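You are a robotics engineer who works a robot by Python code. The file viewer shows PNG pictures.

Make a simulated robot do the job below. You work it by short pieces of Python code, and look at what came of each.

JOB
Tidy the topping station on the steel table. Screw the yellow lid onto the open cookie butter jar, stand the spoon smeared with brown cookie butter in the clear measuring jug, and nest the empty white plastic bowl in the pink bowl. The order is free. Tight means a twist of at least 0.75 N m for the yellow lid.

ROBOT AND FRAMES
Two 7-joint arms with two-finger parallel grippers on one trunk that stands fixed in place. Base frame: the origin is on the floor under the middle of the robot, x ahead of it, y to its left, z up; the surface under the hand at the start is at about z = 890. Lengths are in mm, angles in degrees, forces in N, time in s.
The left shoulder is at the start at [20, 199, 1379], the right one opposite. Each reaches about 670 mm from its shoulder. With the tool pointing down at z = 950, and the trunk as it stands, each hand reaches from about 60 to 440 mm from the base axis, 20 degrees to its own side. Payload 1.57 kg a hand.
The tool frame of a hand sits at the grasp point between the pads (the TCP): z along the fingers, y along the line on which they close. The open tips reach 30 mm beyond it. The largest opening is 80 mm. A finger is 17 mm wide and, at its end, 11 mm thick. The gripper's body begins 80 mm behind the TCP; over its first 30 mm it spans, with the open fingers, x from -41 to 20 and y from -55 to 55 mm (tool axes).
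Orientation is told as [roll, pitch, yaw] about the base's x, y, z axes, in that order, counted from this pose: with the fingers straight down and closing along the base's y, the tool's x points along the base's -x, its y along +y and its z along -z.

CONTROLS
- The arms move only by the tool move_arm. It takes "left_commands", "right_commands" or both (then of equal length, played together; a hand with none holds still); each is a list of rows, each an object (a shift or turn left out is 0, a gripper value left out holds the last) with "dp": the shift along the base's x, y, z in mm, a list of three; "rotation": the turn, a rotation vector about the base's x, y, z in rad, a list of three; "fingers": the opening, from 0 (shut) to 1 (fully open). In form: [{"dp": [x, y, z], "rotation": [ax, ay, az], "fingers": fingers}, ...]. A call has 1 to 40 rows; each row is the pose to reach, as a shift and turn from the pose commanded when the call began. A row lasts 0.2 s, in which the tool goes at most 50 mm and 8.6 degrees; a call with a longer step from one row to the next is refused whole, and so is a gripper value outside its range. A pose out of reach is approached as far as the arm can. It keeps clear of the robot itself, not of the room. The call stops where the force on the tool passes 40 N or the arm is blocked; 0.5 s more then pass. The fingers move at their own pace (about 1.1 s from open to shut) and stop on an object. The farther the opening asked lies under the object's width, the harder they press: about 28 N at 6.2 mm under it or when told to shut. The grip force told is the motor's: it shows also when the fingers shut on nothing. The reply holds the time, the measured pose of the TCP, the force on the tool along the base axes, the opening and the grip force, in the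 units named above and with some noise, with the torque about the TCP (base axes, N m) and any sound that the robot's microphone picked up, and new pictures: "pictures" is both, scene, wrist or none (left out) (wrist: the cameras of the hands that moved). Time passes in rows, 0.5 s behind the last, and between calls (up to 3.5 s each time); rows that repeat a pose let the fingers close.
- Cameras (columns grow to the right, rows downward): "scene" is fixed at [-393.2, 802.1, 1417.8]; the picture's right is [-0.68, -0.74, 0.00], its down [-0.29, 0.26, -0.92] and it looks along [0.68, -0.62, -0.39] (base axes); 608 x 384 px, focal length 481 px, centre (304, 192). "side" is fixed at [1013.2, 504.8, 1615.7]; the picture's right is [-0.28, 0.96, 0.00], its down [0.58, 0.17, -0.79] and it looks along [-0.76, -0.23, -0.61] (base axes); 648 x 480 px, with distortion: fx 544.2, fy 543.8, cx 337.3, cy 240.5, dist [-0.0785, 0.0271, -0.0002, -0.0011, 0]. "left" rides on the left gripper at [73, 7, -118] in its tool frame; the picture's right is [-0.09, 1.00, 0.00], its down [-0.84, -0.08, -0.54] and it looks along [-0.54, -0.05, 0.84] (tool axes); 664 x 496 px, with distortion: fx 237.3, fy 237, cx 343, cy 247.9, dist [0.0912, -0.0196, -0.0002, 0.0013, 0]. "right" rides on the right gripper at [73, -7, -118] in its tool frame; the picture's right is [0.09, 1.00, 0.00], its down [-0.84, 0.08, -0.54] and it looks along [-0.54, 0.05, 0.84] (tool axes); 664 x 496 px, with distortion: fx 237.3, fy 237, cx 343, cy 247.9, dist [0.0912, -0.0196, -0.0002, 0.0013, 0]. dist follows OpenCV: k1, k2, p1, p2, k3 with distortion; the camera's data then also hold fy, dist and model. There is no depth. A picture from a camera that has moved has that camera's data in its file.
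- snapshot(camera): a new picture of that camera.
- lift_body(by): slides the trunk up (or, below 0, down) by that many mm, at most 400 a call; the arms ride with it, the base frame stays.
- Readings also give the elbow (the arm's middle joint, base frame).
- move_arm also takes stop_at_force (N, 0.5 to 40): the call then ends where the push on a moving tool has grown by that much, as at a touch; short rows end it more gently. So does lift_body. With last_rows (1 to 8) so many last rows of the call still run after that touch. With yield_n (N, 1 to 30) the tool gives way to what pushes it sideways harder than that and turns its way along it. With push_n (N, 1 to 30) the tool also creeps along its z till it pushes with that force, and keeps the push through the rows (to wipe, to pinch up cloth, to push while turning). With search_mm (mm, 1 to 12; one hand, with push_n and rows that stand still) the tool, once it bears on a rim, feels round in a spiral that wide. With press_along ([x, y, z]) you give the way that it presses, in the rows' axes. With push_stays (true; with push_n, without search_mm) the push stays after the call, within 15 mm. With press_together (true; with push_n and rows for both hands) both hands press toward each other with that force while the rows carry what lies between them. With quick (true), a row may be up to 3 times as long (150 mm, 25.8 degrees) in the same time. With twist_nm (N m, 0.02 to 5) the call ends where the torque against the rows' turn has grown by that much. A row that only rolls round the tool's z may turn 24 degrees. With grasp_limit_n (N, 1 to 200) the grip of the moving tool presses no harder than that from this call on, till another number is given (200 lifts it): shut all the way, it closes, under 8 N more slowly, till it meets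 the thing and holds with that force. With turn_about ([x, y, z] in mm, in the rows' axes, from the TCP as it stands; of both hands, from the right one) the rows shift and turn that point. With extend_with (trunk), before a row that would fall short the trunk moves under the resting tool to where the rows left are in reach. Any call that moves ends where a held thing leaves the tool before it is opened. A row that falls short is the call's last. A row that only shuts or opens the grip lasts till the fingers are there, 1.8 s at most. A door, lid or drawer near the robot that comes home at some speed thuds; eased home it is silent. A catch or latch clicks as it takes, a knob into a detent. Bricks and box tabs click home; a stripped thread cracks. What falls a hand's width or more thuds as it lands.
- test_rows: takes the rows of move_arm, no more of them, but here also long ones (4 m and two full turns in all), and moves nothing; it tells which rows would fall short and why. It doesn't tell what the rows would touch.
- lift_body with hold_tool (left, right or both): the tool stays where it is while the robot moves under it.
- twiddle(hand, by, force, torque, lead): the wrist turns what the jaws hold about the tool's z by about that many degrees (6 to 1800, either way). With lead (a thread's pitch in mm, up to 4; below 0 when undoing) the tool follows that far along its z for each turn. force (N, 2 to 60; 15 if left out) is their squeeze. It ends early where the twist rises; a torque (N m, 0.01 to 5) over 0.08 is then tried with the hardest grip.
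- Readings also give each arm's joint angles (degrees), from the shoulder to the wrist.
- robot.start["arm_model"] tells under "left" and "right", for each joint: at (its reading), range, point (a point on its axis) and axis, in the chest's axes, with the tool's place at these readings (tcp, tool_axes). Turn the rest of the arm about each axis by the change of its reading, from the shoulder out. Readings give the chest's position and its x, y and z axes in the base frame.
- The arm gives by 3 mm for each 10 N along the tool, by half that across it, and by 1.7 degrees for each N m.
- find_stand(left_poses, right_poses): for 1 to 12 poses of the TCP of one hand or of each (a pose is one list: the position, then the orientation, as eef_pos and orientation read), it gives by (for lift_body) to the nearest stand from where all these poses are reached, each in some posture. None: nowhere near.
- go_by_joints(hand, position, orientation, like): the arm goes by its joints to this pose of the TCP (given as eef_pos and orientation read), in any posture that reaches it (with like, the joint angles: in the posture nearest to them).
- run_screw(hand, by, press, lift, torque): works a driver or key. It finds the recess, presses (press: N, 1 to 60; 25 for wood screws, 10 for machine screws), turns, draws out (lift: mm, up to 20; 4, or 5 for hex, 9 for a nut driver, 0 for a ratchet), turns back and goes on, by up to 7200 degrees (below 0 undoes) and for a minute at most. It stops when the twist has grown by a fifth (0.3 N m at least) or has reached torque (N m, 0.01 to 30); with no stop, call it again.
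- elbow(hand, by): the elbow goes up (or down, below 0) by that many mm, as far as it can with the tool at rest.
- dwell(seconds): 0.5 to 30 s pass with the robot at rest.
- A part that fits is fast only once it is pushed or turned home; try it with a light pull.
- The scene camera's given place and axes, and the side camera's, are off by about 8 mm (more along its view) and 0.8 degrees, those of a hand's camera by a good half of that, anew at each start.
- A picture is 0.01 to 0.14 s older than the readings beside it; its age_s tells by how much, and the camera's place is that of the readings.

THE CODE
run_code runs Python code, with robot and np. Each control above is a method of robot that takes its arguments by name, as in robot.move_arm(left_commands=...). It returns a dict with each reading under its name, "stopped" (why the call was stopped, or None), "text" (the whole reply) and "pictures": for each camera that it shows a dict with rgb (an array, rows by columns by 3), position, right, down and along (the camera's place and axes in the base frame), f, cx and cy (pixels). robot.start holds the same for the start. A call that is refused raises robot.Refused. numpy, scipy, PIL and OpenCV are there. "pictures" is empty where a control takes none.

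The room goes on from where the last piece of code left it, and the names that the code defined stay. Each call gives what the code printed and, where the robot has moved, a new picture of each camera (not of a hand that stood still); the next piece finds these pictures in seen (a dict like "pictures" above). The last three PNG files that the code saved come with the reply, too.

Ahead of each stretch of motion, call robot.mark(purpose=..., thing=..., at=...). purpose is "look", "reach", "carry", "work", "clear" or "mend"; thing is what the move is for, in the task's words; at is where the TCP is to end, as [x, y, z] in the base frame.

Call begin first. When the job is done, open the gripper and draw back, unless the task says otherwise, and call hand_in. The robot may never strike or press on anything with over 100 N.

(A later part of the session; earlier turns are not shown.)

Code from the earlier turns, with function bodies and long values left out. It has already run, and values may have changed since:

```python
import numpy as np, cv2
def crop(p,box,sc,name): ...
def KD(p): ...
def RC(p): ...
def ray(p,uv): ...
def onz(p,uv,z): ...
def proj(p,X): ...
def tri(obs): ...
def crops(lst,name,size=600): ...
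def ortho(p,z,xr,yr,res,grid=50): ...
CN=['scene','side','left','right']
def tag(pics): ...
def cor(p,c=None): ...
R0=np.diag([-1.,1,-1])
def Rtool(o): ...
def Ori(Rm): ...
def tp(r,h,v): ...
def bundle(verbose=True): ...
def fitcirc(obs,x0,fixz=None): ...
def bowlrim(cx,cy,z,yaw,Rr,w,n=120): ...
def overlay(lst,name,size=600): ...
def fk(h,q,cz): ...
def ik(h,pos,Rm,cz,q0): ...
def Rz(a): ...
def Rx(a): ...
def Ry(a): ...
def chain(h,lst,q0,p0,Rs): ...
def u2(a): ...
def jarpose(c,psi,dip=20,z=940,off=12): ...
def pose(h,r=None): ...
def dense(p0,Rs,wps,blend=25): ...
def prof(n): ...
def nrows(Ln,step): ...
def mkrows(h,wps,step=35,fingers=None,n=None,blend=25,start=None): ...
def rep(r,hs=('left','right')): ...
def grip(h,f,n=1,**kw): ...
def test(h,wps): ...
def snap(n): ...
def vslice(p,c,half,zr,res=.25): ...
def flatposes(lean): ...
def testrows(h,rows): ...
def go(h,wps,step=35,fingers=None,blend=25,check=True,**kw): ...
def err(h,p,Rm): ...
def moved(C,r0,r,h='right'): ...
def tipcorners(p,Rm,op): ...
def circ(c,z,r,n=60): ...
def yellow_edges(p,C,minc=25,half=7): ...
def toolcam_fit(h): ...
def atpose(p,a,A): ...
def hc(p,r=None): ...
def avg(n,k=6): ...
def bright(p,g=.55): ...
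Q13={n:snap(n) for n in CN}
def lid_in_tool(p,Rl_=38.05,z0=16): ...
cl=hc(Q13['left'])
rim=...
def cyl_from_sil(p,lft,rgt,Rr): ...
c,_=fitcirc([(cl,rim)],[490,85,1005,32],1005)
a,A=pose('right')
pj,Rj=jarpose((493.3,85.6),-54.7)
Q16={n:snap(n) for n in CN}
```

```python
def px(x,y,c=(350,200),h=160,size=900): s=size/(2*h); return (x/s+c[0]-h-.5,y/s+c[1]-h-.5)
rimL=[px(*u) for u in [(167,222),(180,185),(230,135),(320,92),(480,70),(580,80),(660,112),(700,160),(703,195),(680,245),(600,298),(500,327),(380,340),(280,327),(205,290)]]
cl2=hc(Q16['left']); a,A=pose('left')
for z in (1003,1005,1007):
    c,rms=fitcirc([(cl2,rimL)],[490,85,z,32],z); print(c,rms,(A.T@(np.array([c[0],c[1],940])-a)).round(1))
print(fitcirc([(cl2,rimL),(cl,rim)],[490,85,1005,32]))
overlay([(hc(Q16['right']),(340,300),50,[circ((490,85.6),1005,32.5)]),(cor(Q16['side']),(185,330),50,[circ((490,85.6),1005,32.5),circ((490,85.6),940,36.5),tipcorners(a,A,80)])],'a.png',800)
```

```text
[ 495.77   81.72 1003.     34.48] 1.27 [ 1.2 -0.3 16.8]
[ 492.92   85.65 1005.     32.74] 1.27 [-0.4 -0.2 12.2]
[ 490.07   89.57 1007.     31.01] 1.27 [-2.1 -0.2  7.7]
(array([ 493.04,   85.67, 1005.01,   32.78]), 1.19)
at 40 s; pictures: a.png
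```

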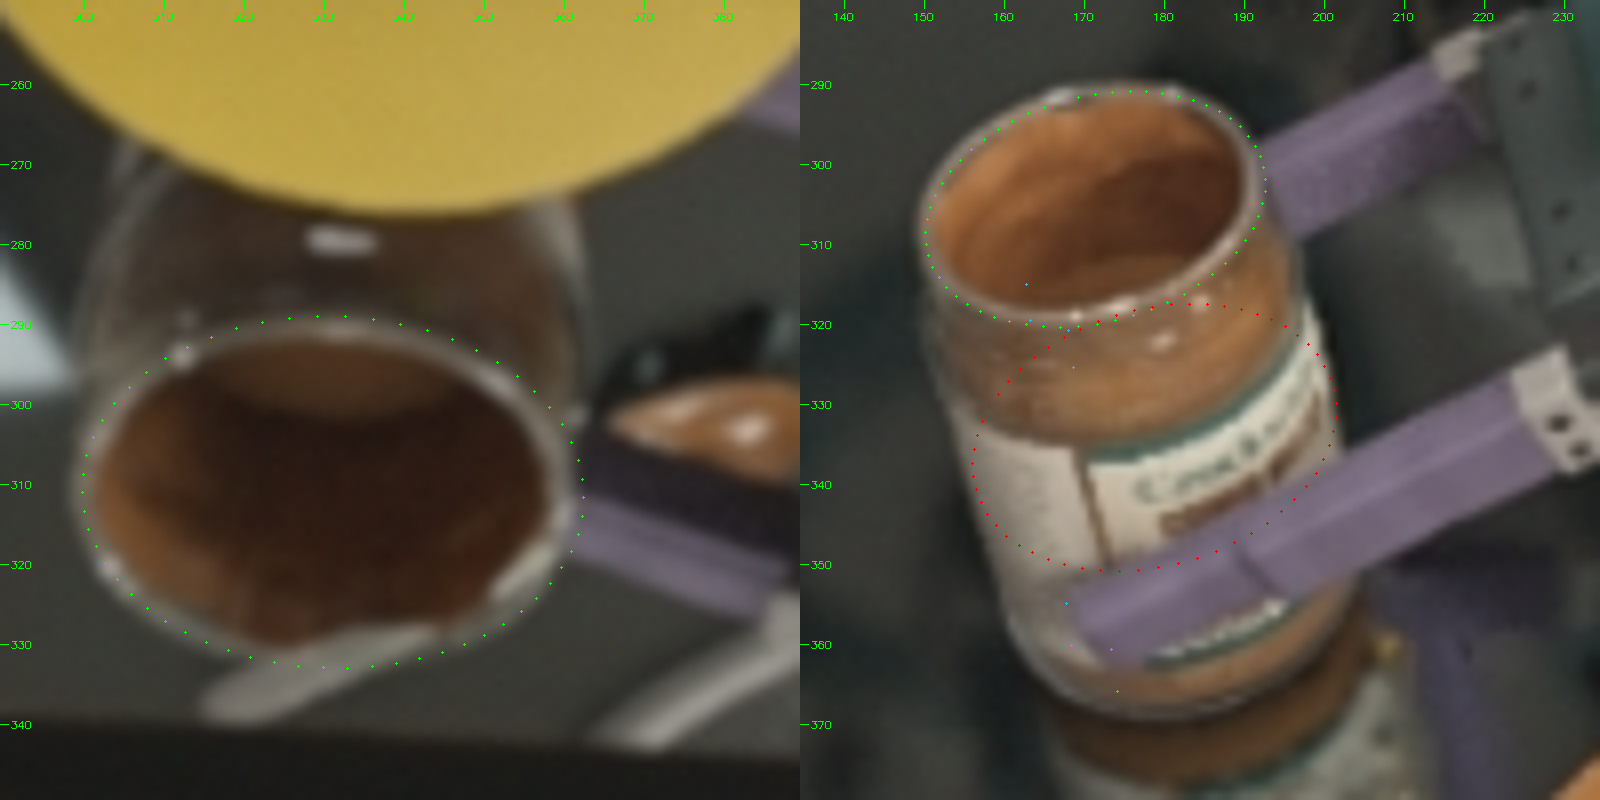

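```python
r17=grip('left',0,1)
JH=pose('left')
cj=np.array([493,85.6,0]); cw=np.array([394,20,0])
def swing(c_to,ang,dz=0): return c_to+Rz(ang)@(JH[0]-cj)+[0,0,dz],Rz(ang)@JH[1]
pw,Rw=swing(cw,-28)
robot.mark(purpose='carry',thing='open cookie butter jar',at=pw.tolist())
if 66<r17['left_opening']<78:
    r18=go('left',[swing(cj,0,14),swing(cw,-28,14),swing(cw,-28,4)],step=20,blend=8)
    r19=go('left',[swing(cw,-28,-2)],step=2,stop_at_force=3)
    Q19={n:snap(n) for n in CN}
    crops([(Q19['left'],(350,160),160),(Q19['right'],(350,220),120)],'a.png',900)
```

```text
t 41.2 stopped None chest 1233.6 {'left_mean force': [-0.08, 0.06, 0.08], 'right_mean force': [0.21, -0.09, 0.1], "left joints allow a turn about the tool's z of": [90.0, -320.0]}
  left [486.2, 94.7, 944.6] [0.5, 69.9, 125.6] F [0.0, 0.9, 0.8] T [-0.01, 0.02, 0.0] open 72.7 grip 28.0 q [40.1, 33.5, -52.7, 64.4, -54.7, 32.4, -82.8] elb [169.0, 313.4, 1081.7]
t 44.0 stopped None chest 1233.6 {"left joints allow a turn about the tool's z of": [90.0, -310.0]}
  left [392.8, 29.9, 949.2] [0.4, 69.7, 97.6] F [-0.7, -0.3, -4.1] T [0.05, 0.04, 0.0] open 72.7 grip 27.8 q [41.0, 32.8, -56.8, 69.7, -54.5, 52.3, -89.2] elb [167.3, 310.8, 1084.2]
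t 45.8 stopped stopped in row 6 (left hand): the force on the tool changed by as much as was asked; the commanded pose now lies on the row's line, as far along as the tool got chest 1233.6 {"left joints allow a turn about the tool's z of": [80.0, -320.0], 'stopped in row 6 (left hand)': "the force on the tool changed by as much as was asked; the commanded pose now lies on the row's line, as far along as the tool got"}
  left [391.6, 31.9, 945.3] [0.4, 69.7, 97.6] F [-0.4, -0.2, -3.3] T [-0.03, 0.01, -0.01] open 72.7 grip 28.5 q [40.5, 32.6, -56.5, 68.9, -54.2, 52.6, -90.3] elb [172.6, 309.9, 1082.0]
at 46 s; pictures: scene, left, side, a.png
```

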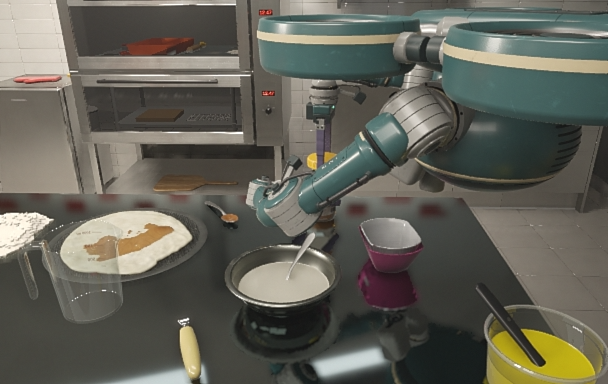

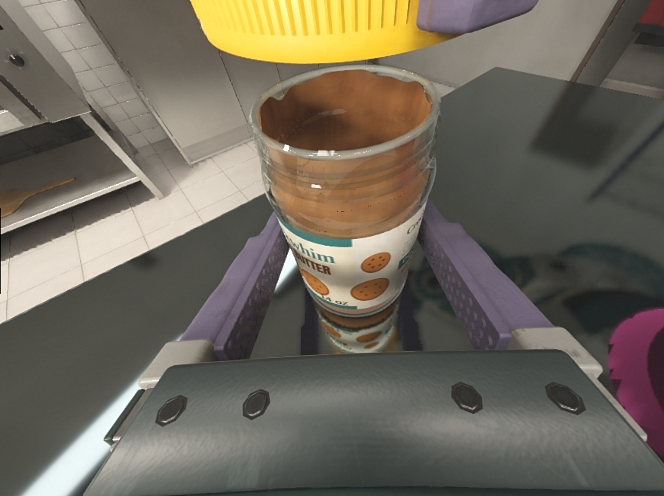

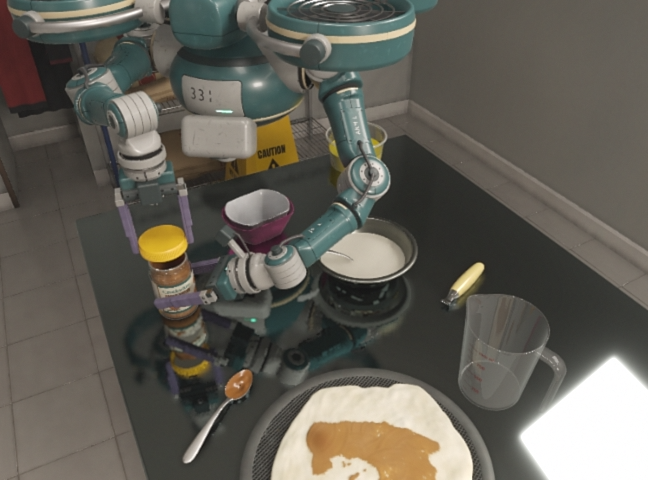

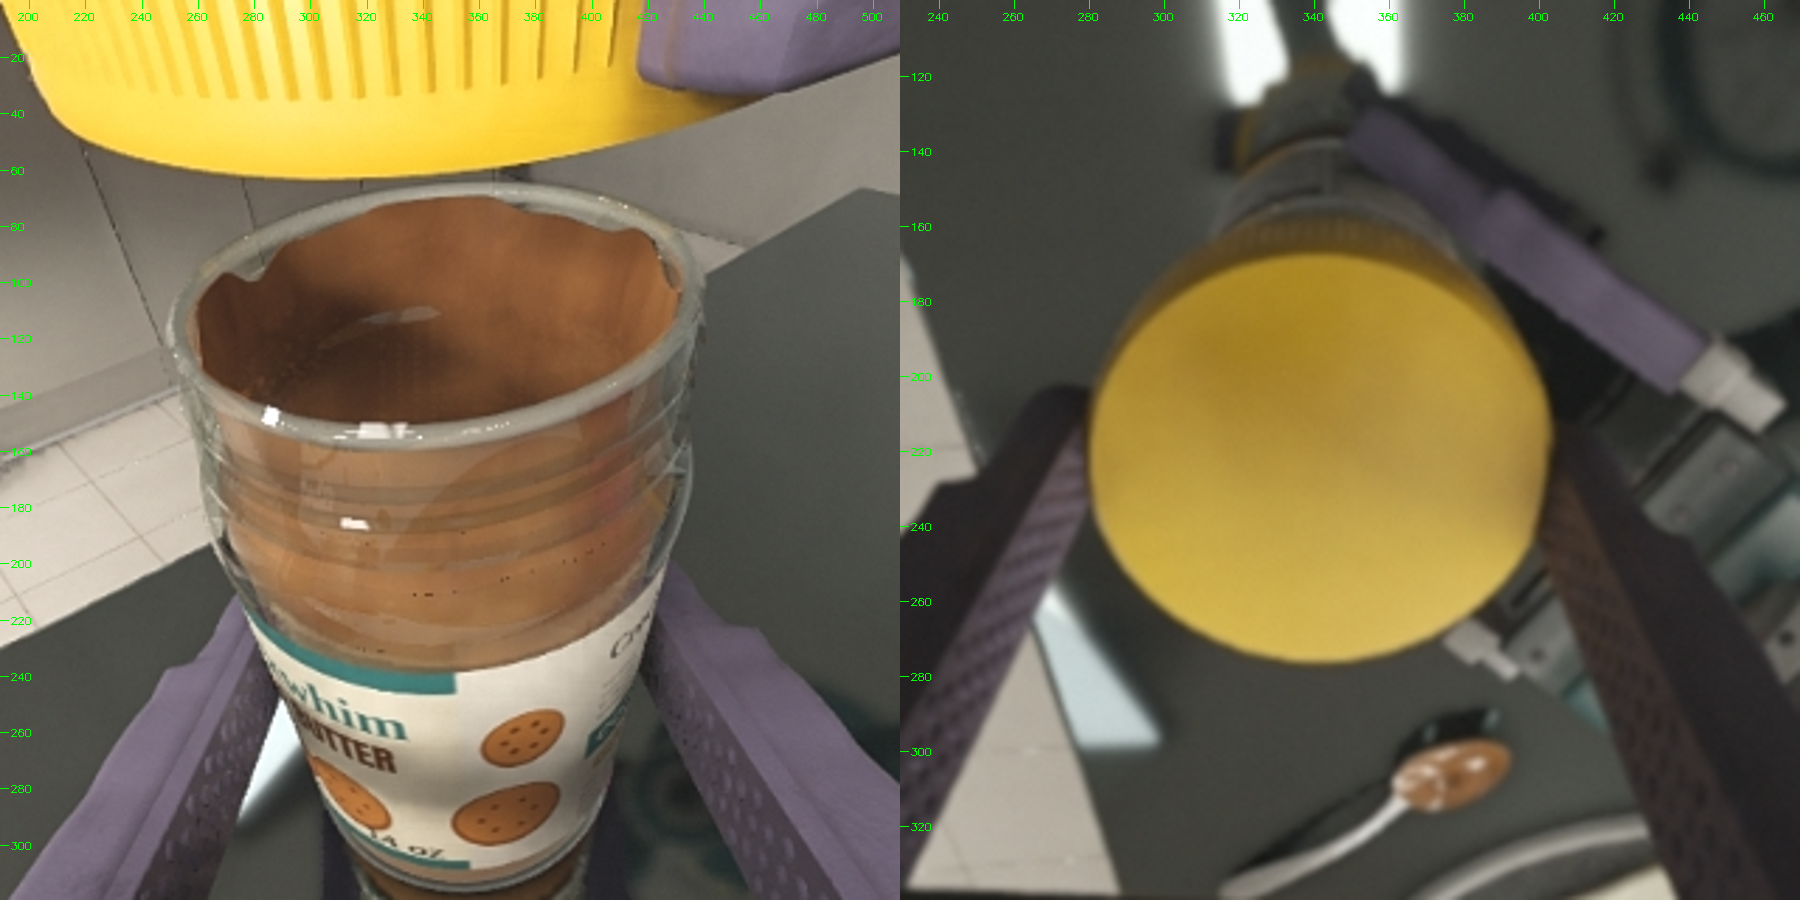

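```python
def fitR(q,e,x0,Rr):
    c1,_=fitcirc([(q,e)],x0,x0[2]); 
    for i in range(3):
        c2,rms=fitcirc([(q,e)],c1,c1[2]-.5); z=c1[2]-.5*(Rr-c1[3])/(c2[3]-c1[3]); c1,rms=fitcirc([(q,e)],c1,z)
    return c1,rms
def lid_bottom(p,us,v0=0,v1=260):
    im=p['rgb'].astype('f4'); m=(im[...,1]>0.68*im[...,0])&(im[...,1]-im[...,2]>55)
    n,lab,st,_=cv2.connectedComponentsWithStats(m.astype('u1')); m=lab==1+st[1:,4].argmax()
    out=[]
    for u in us:
        v=np.nonzero(m[v0:v1,u])[0]
        if len(v): out.append((u,v0+v.max()+.3))
    return np.array(out),m
cl3=hc(Q19['left'])
rim2=[px(*u,c=(350,160)) for u in [(170,335),(183,295),(235,247),(320,207),(480,182),(580,192),(660,222),(700,270),(703,305),(680,355),(600,410),(500,439),(380,451),(280,438),(205,400)]]
JC,_=fitR(cl3,rim2,[394,20,1005,32.7],32.75); print('jar',JC,_)
e,m=lid_bottom(Q19['left'],range(212,445,8)); print('lid',fitR(cl3,e,[394,20,1027,39],39.2))
cr=hc(Q19['right'])
f=lambda x,y:px(x-900,y,(350,220),120)
print(cyl_from_sil(cr,[f(1212,232)],[f(1478,262)],36.5),pose('right')[0])
overlay([(cr,(345,165),60,[circ((391,20),893,36.5),circ((391,20),940,36.5)]),(cor(Q19['side']),(170,275),55,[circ((391,20),1005,32.7),circ((391,17.2),1046,38),circ((391,20),892,35)])],'a.png',900)
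```

```text
jar [ 393.16   19.86 1005.49   32.75] 1.05
lid (array([ 391.64,   13.11, 1026.37,   39.19]), 0.27)
(array([389.3,  21. ]), array([12.5]), array([72.5])) [ 390.6   16.8 1061.4]
at 46 s; pictures: a.png
```

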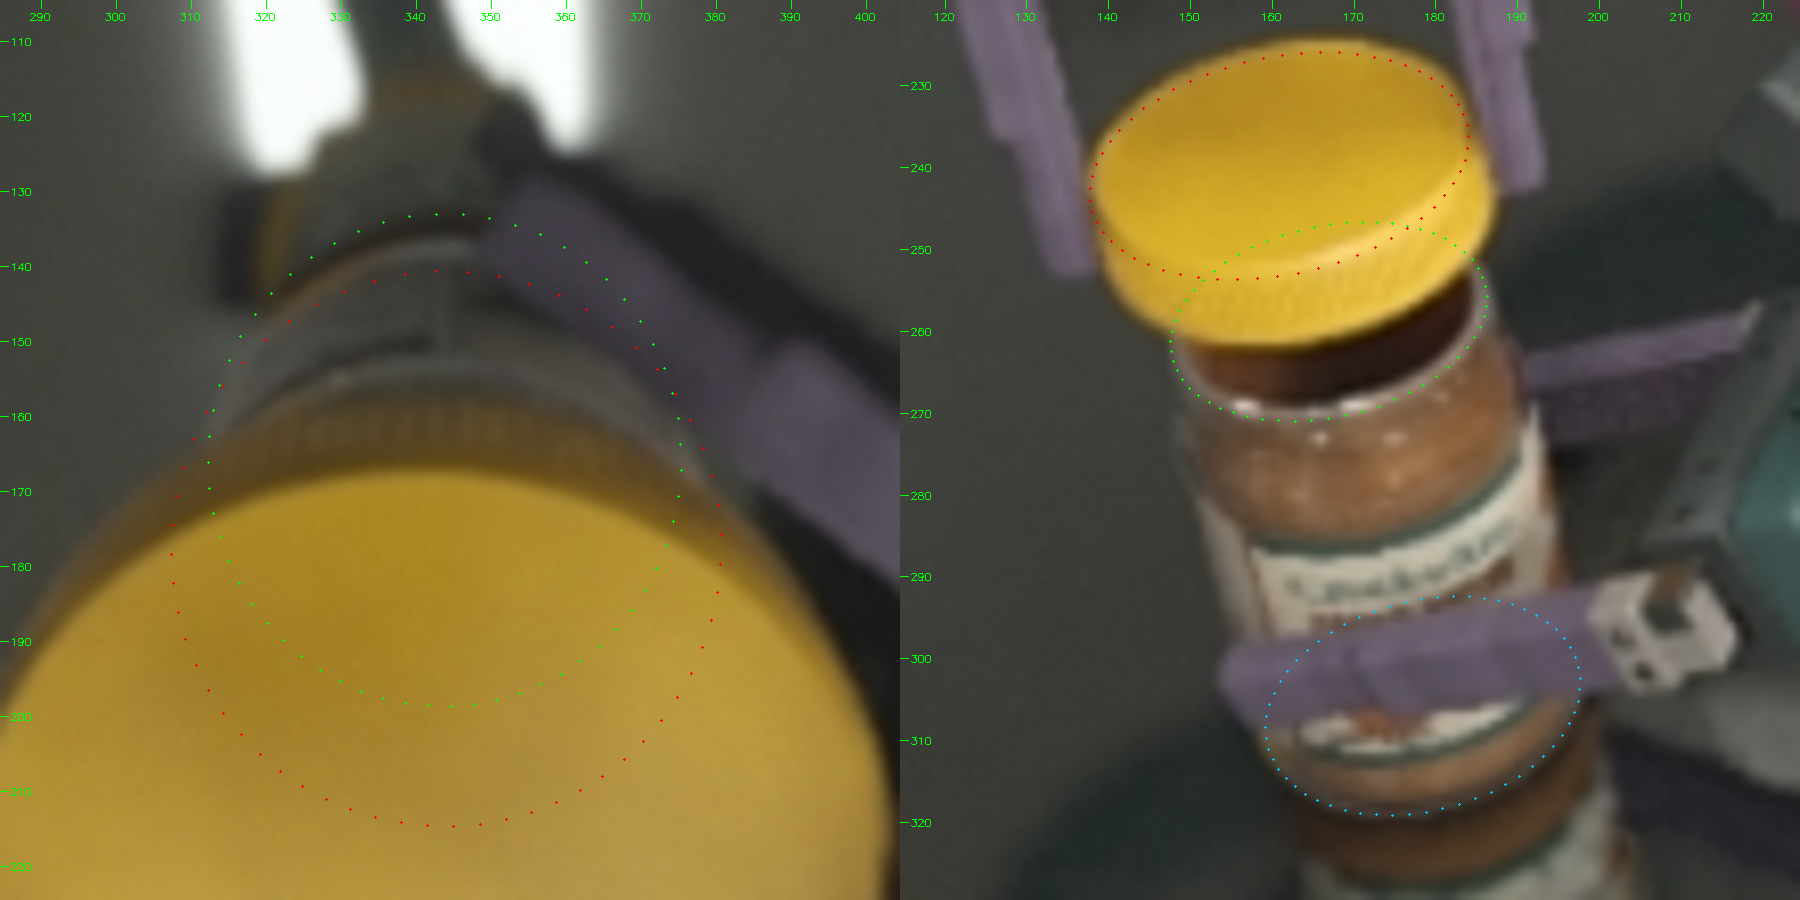

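```python
def rel(dp,rot=(0,0,0),n=3): return [{'dp':(np.array(dp)*t).tolist(),'rotation':(np.radians(rot)*t).tolist()} for t in prof(n)]
robot.mark(purpose='carry',thing='yellow lid',at=[392,21,1030])
rows=rel([1.2,4,-16],(0,0,12),4); t=testrows('right',rows); print(t)
assert t.startswith('every')
r20=rep(robot.move_arm(right_commands=rows,left_commands=rel([0,0,-1],n=4)))
Q20={n:snap(n) for n in CN}
cl3=hc(Q20['left']); JC,_=fitR(cl3,rim2,[394,20,1005,32.7],32.75); print('jar',JC)
e,m=lid_bottom(Q20['left'],range(240,445,8)); 
for Rr in (38.5,39.2): print('lid',fitR(cl3,e,[394,20,1010,39],Rr))
overlay([(cl3,(345,130),140,[circ(JC,JC[2],JC[3]),circ(JC,1010,39)]),(cor(Q20['side']),(170,275),55,[circ((391,20),1005,32.7),circ((391,20),1030,38)])],'a.png',900)
a,A=pose('right');overlay([(hc(Q20['right']),(345,175),70,[circ(a,893,35),circ(a,940,36.5)])],'b.png',900)
```

```text
every row is in reach
t 46.9 stopped None chest 1233.6 {"left joints allow a turn about the tool's z of": [80.0, -320.0], "right joints allow a turn about the tool's z of": [350.0, 0.0]}
  left [391.2, 31.7, 945.2] [0.2, 69.9, 97.6] F [0.6, 0.5, -1.5] T [-0.06, 0.06, -0.03] open 72.7 grip 27.7 q [40.4, 32.6, -56.4, 68.9, -54.1, 52.6, -90.4] elb [170.3, 308.4, 1082.5]
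  right [392.1, 19.9, 1044.9] [0.3, 0.1, 47.1] F [-1.4, -0.3, -0.1] T [-0.03, 0.02, 0.0] open 78.3 grip 16.6 q [85.9, -5.1, -75.5, 54.8, -101.8, 99.7, -168.6] elb [254.5, -151.8, 1223.2]
jar [ 392.68   20.07 1005.5    32.75]
lid (array([ 392.54,   17.62, 1009.35,   38.5 ]), 0.56)
lid (array([ 392.78,   15.92, 1008.73,   39.2 ]), 0.56)
at 47 s; pictures: scene, right, side, a.png, b.png
```

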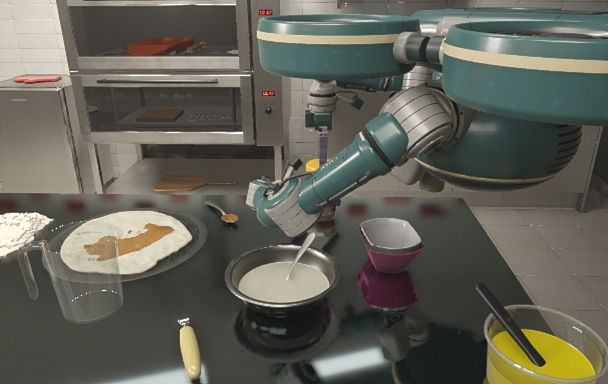

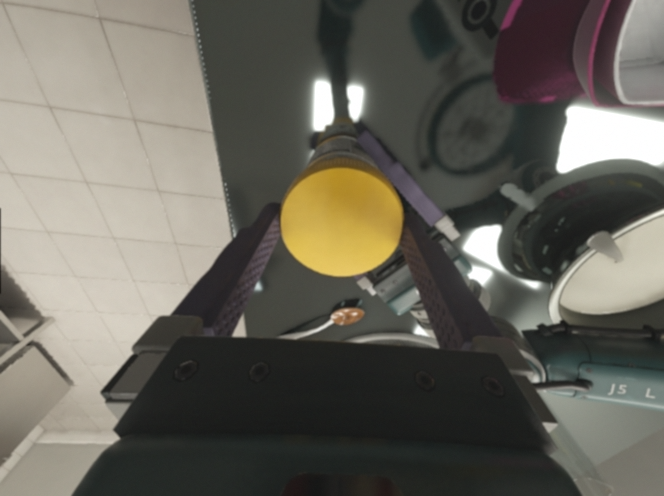

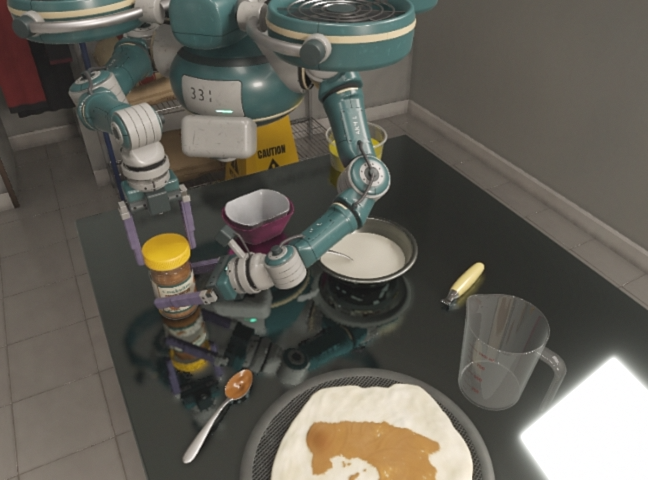

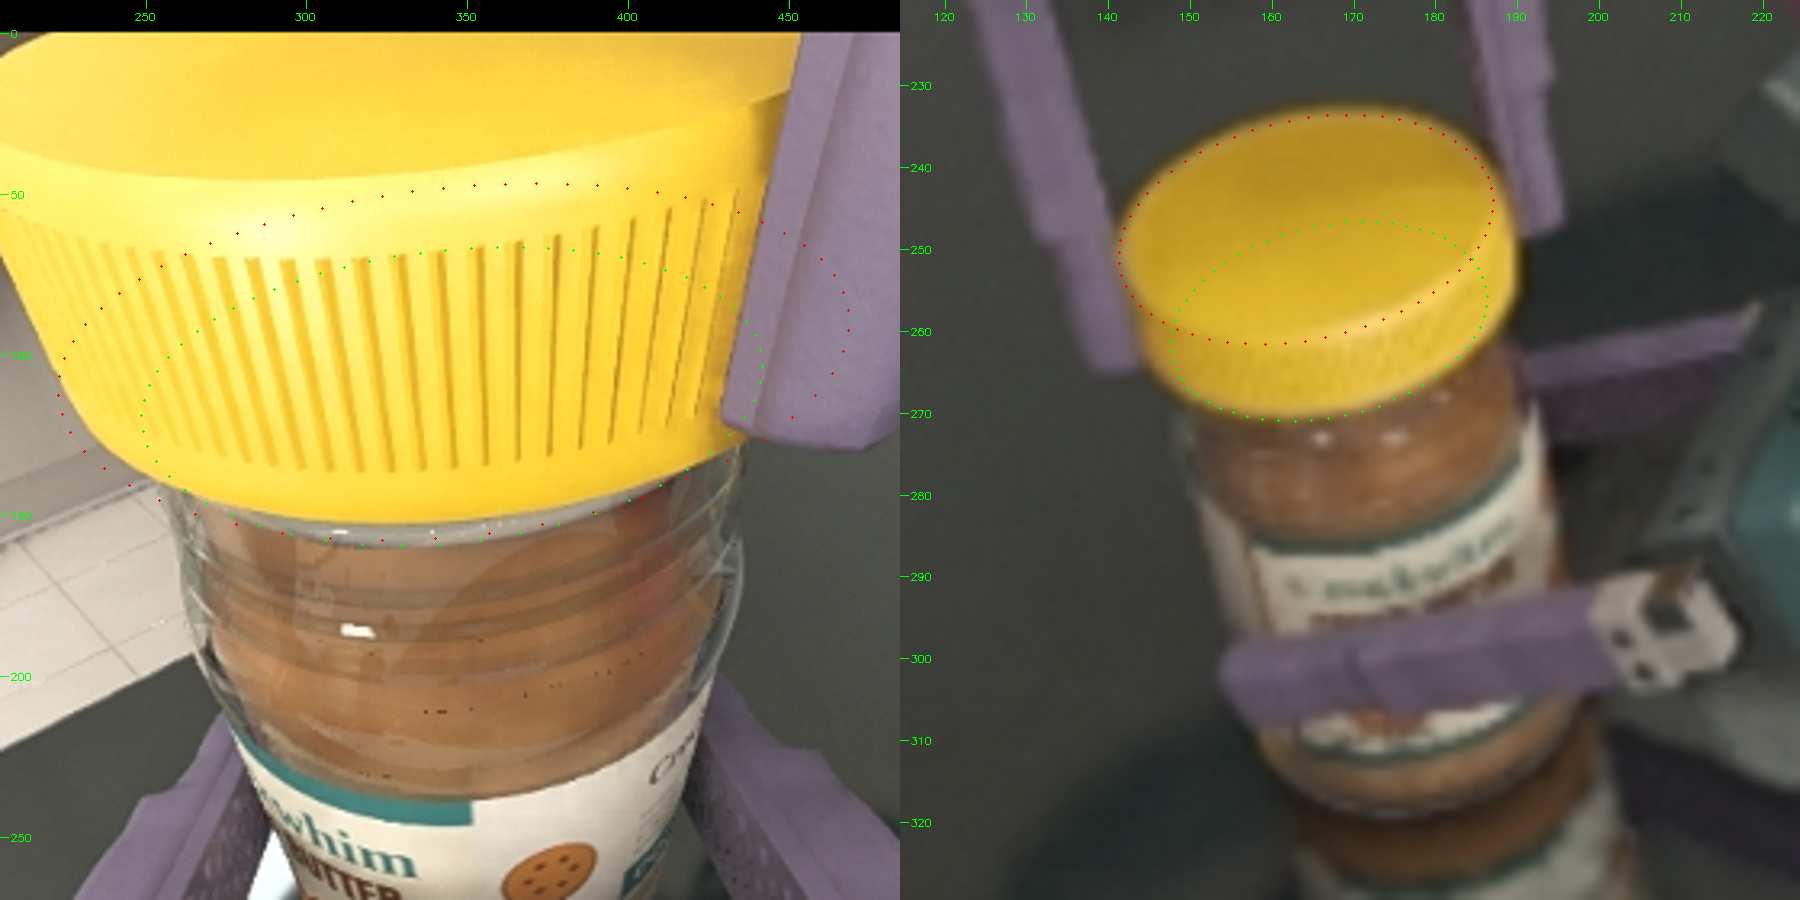

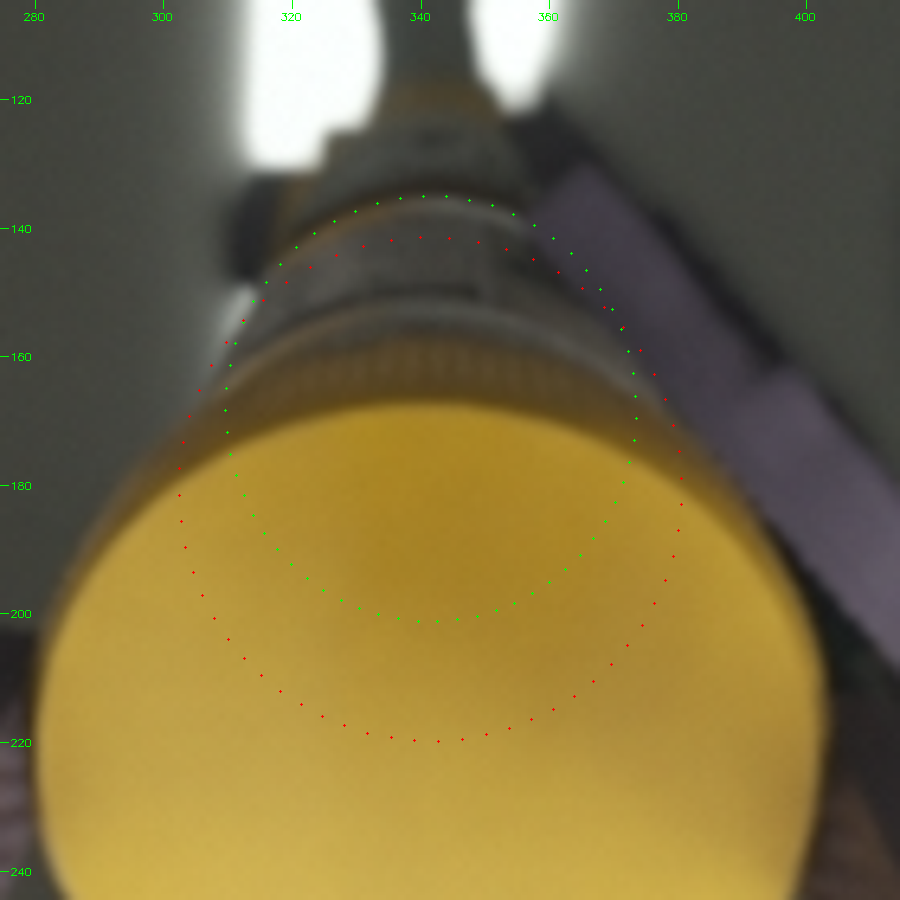

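```python
rows=[{'dp':[0,.7,-2.0*(i+1)]} for i in range(12)]
r21=rep(robot.move_arm(right_commands=rows,stop_at_force=5))
Q21={n:snap(n) for n in CN}
cl3=hc(Q21['left']); JC,_=fitR(cl3,rim2,[394,20,1005,32.7],32.75); print('jar',JC)
e,m=lid_bottom(Q21['left'],range(250,430,8)); 
for Rr in (38,38.5): print('lid',fitR(cl3,e,[394,20,995,39],Rr))
overlay([(cl3,(345,150),140,[circ(JC,JC[2],JC[3])]),(cor(Q21['side']),(170,275),55,[])],'a.png',900)
```

```text
t 49.8 stopped stopped in row 12 (right hand): the force on the tool changed by as much as was asked; the commanded pose now lies on the row's line, as far along as the tool got chest 1233.5 {"right joints allow a turn about the tool's z of": [350.0, 0.0], 'stopped in row 12 (right hand)': "the force on the tool changed by as much as was asked; the commanded pose now lies on the row's line, as far along as the tool got"}
  left [390.7, 31.6, 944.8] [0.6, 70.1, 97.8] F [0.7, 0.3, -3.4] T [-0.02, 0.0, -0.03] open 72.7 grip 27.4 q [40.3, 32.4, -56.3, 68.6, -53.9, 53.0, -90.7] elb [169.8, 309.9, 1079.0]
  right [392.1, 21.7, 1027.9] [-0.1, 0.2, 46.8] F [-1.3, 0.3, 0.7] T [0.0, -0.01, -0.01] open 78.2 grip 16.1 q [84.0, -5.2, -76.9, 54.7, -102.9, 97.6, -168.5] elb [254.1, -152.0, 1215.2]
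jar [ 392.23   20.34 1005.17   32.75]
lid (array([392.42,  21.63, 993.35,  38.  ]), 6.33)
lid (array([392.59,  20.44, 992.7 ,  38.5 ]), 6.33)
at 50 s; pictures: scene, right, side, a.png
```

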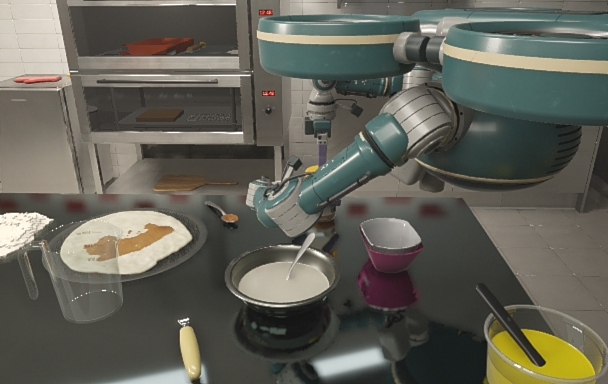

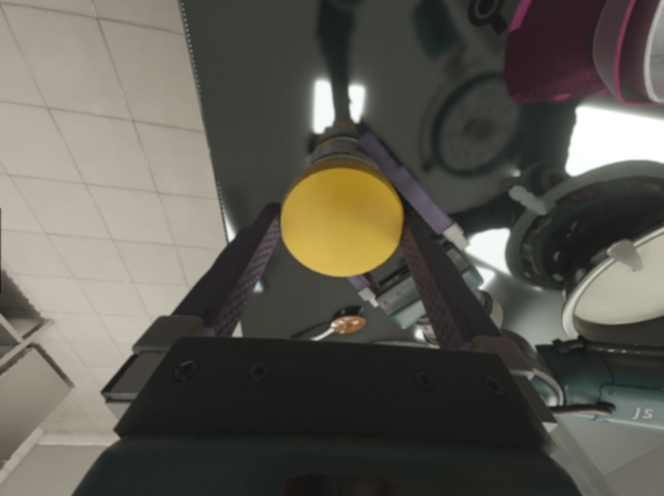

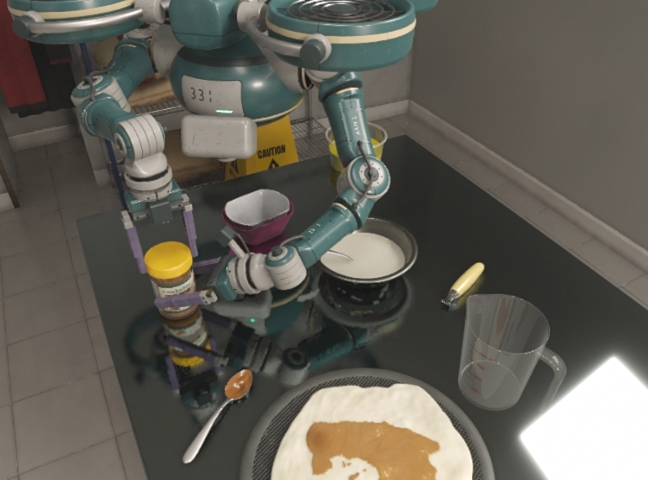

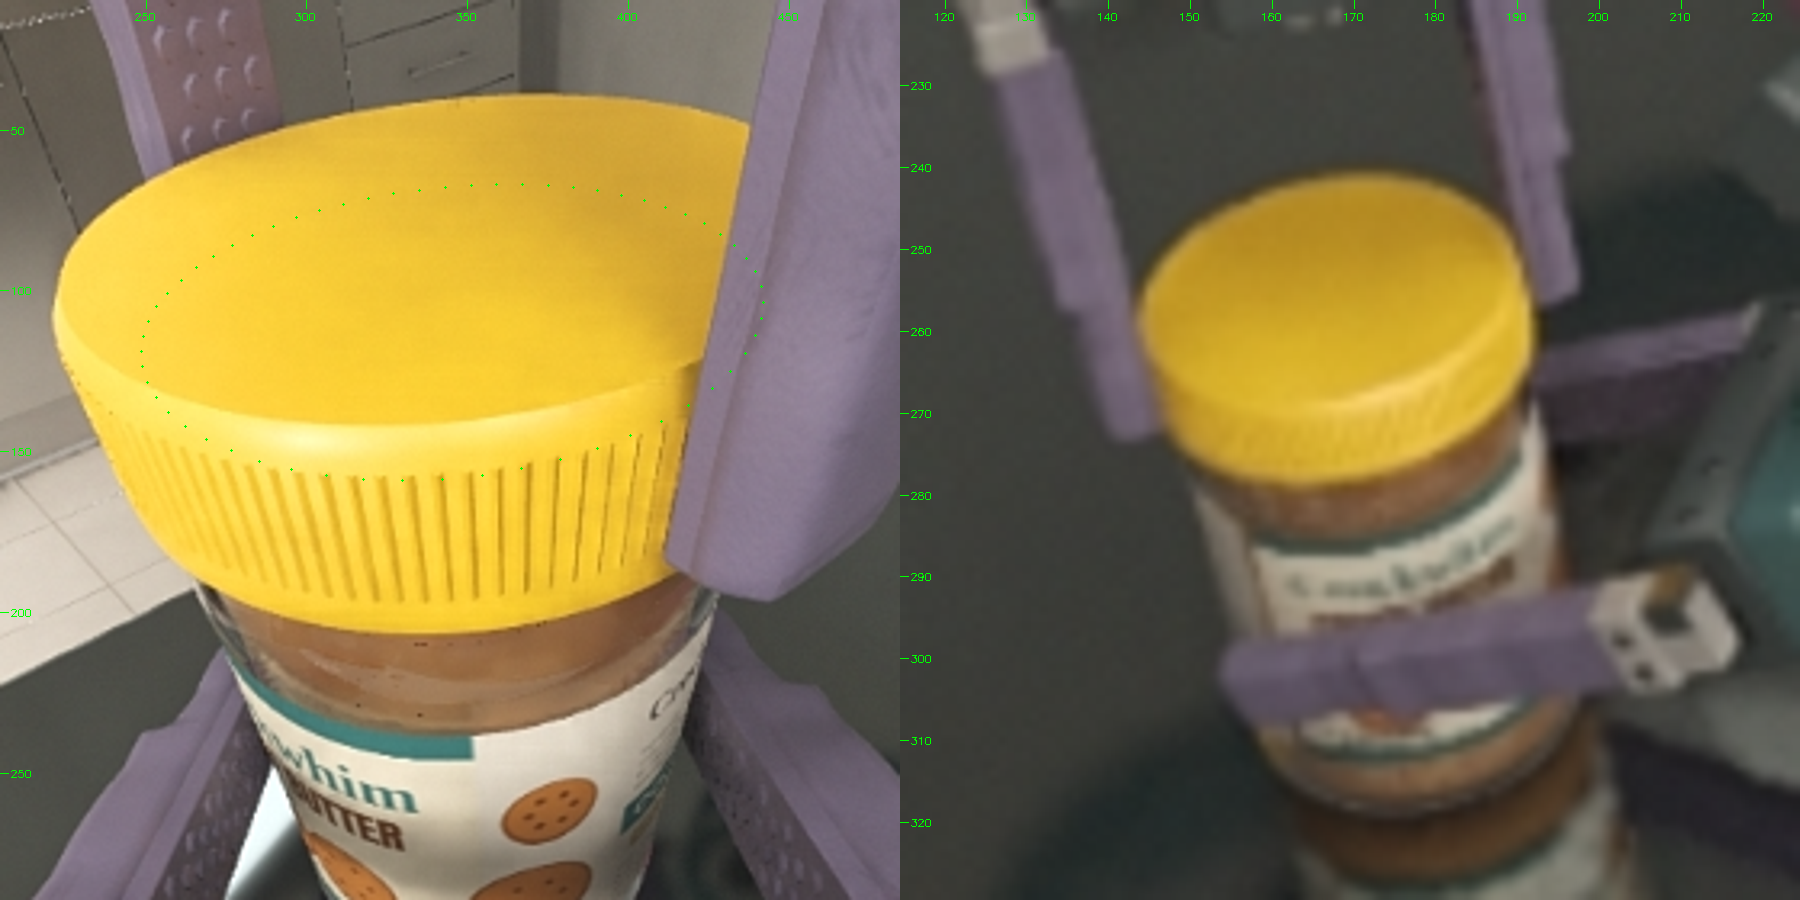

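```python
robot.mark(purpose='work',thing='yellow lid',at=[392,21,1024])
def turnrows(angs,f=0): return [{'rotation':[0,0,-np.radians(a)],'fingers':f} for a in angs]
print(testrows('right',turnrows(np.arange(20,381,20))))
r22=rep(robot.move_arm(right_commands=turnrows([0,5]+list(np.arange(15,196,15))),grasp_limit_n=200,push_n=5,twist_nm=0.35))
def lidtop(p):
    q=hc(p); e=yellow_edges(q,circ(JC,1010,37.5,120),half=10,minc=40); e=e[~np.isnan(e[:,0])]
    e=e[(e[:,1]<75)]; zs=[]
    for uv in e:
        o,d=ray(q,uv); oc=o[:2]-JC[:2]; A_=d[:2]@d[:2]; B=oc@d[:2]; C=oc@oc-37.5**2
        if B*B-A_*C>0: zs.append(o[2]+d[2]*(-B+np.sqrt(B*B-A_*C))/A_)
    return round(float(np.median(zs)-JC[2]),2),len(zs)
Q22={n:snap(n) for n in CN}; JC,_=fitR(hc(Q22['left']),rim2,[394,20,1005,32.7],32.75)
print(lidtop(Q21['left']),lidtop(Q22['left']),lid_in_tool(Q22['right']))
overlay([(hc(Q22['left']),(345,150),140,[circ(JC,JC[2],JC[3])]),(cor(Q22['side']),(170,275),55,[])],'a.png',900)
```

```text
right hand would fall short: row 18, 19 (row 18: joint 6, 7 at its end (1 is at the shoulder); short by 2.0 mm and 5.0 degrees; another posture of the arm reaches the last pose; with extend_with the robot looks for a place from which the rows are in reach)
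t 53.2 stopped None chest 1233.6 {"right joints allow a turn about the tool's z of": [160.0, -200.0]}
  left [391.0, 31.7, 944.8] [0.7, 70.1, 97.8] F [1.2, 1.4, -6.8] T [0.01, 0.04, -0.04] open 72.7 grip 27.5 q [40.5, 32.3, -56.3, 68.3, -53.9, 53.2, -90.8] elb [169.7, 305.6, 1078.4]
  right [390.5, 21.1, 1026.2] [0.0, 0.0, -147.9] F [-0.7, -1.2, 4.3] T [0.03, 0.01, 0.09] open 77.7 grip 27.5 q [79.6, -5.9, -69.2, 55.6, -111.4, 101.5, 25.4] elb [251.3, -149.6, 1202.3]
(7.29, 36) (5.19, 32) (array([ 3.68, -0.57, 12.14]), 1.02, array([ -1.65,  -0.45, -16.  ,  39.19]))
at 53 s; pictures: scene, right, side, a.png
```

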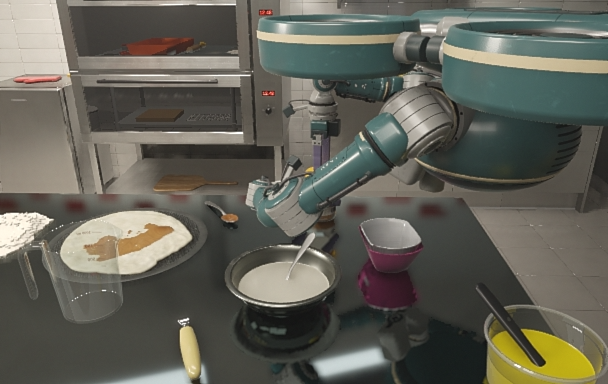

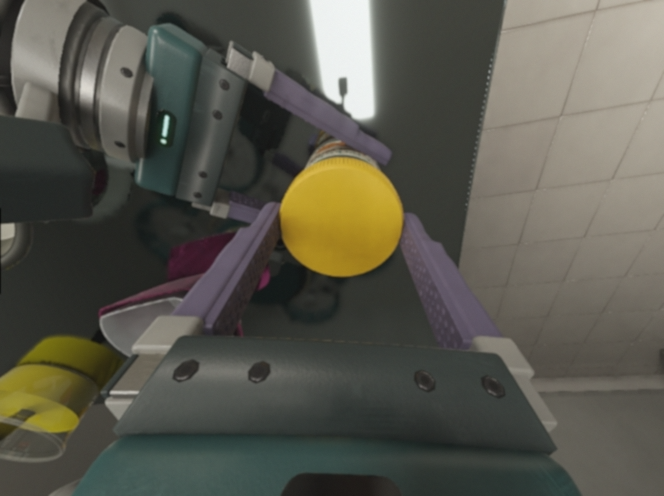

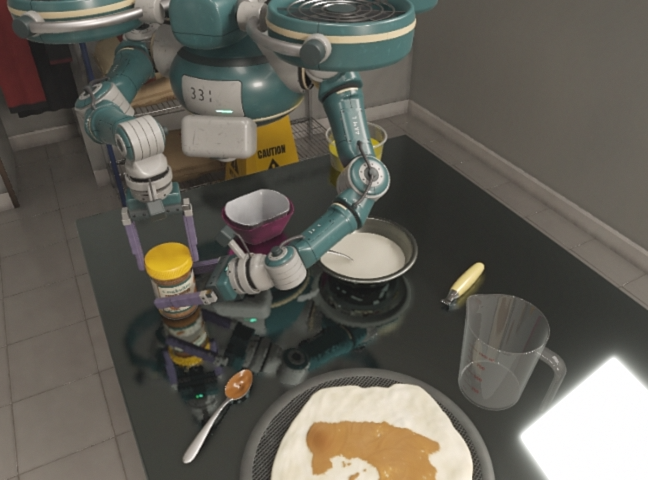

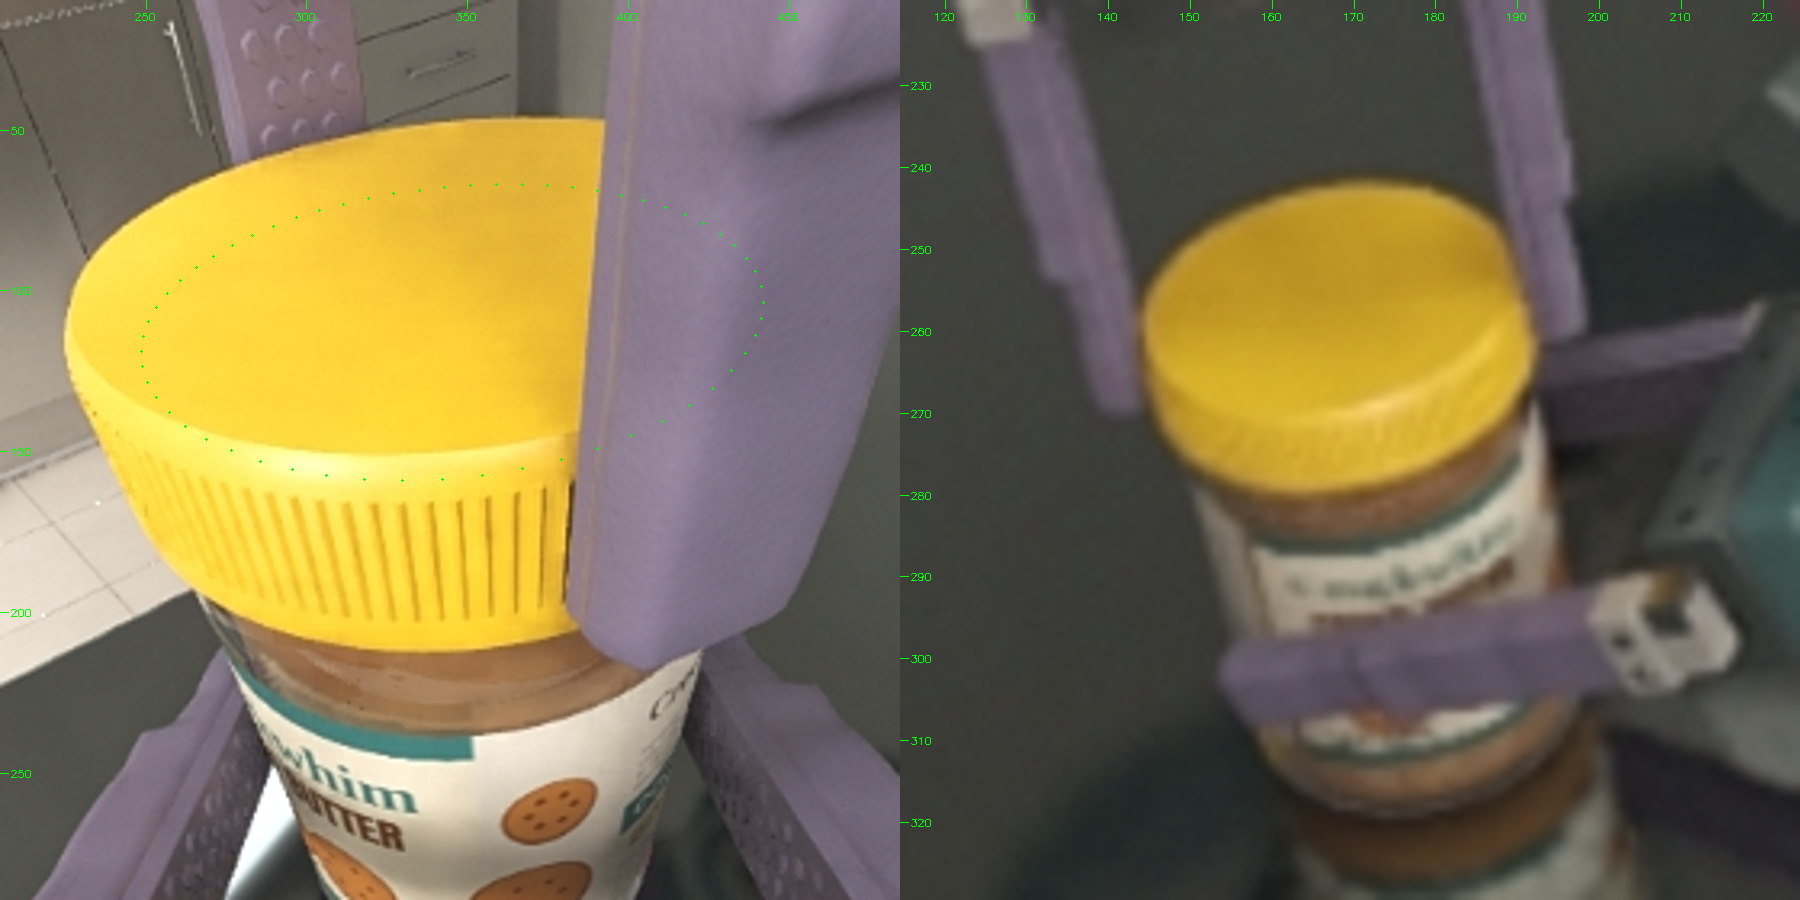

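```python
rows=turnrows(np.arange(6,145,6)); print(testrows('right',rows))
r23=rep(robot.move_arm(right_commands=rows,push_n=5,twist_nm=0.85))
Q23={n:snap(n) for n in CN}; JC,_=fitR(hc(Q23['left']),rim2,[394,20,1005,32.7],32.75)
print(lidtop(Q23['left']))
overlay([(hc(Q23['left']),(345,170),150,[circ(JC,JC[2],JC[3])]),(hc(Q23['right']),(342,215),80,[])],'a.png',900)
```

```text
every row is in reach
t 56.9 stopped stopped in row 13 (right hand): the torque grew by the amount asked; the commanded pose is now the measured one chest 1233.5 {"right joints allow a turn about the tool's z of": [80.0, -270.0], 'stopped in row 13 (right hand)': 'the torque grew by the amount asked; the commanded pose is now the measured one'}
  left [390.6, 31.6, 945.5] [0.6, 70.1, 96.7] F [-0.5, 1.1, -4.4] T [0.02, -0.05, 0.26] open 71.5 grip 24.3 q [41.0, 31.8, -56.4, 67.4, -53.9, 54.4, -91.2] elb [171.4, 308.4, 1083.0]
  right [390.0, 22.2, 1024.2] [-0.2, -0.3, 140.5] F [1.0, 0.0, 0.6] T [0.0, -0.01, -0.31] open 77.7 grip 27.4 q [77.3, -7.0, -64.4, 55.3, -116.3, 103.8, 95.6] elb [251.0, -144.5, 1194.9]
(3.28, 48)
at 57 s; pictures: scene, right, side, a.png
```

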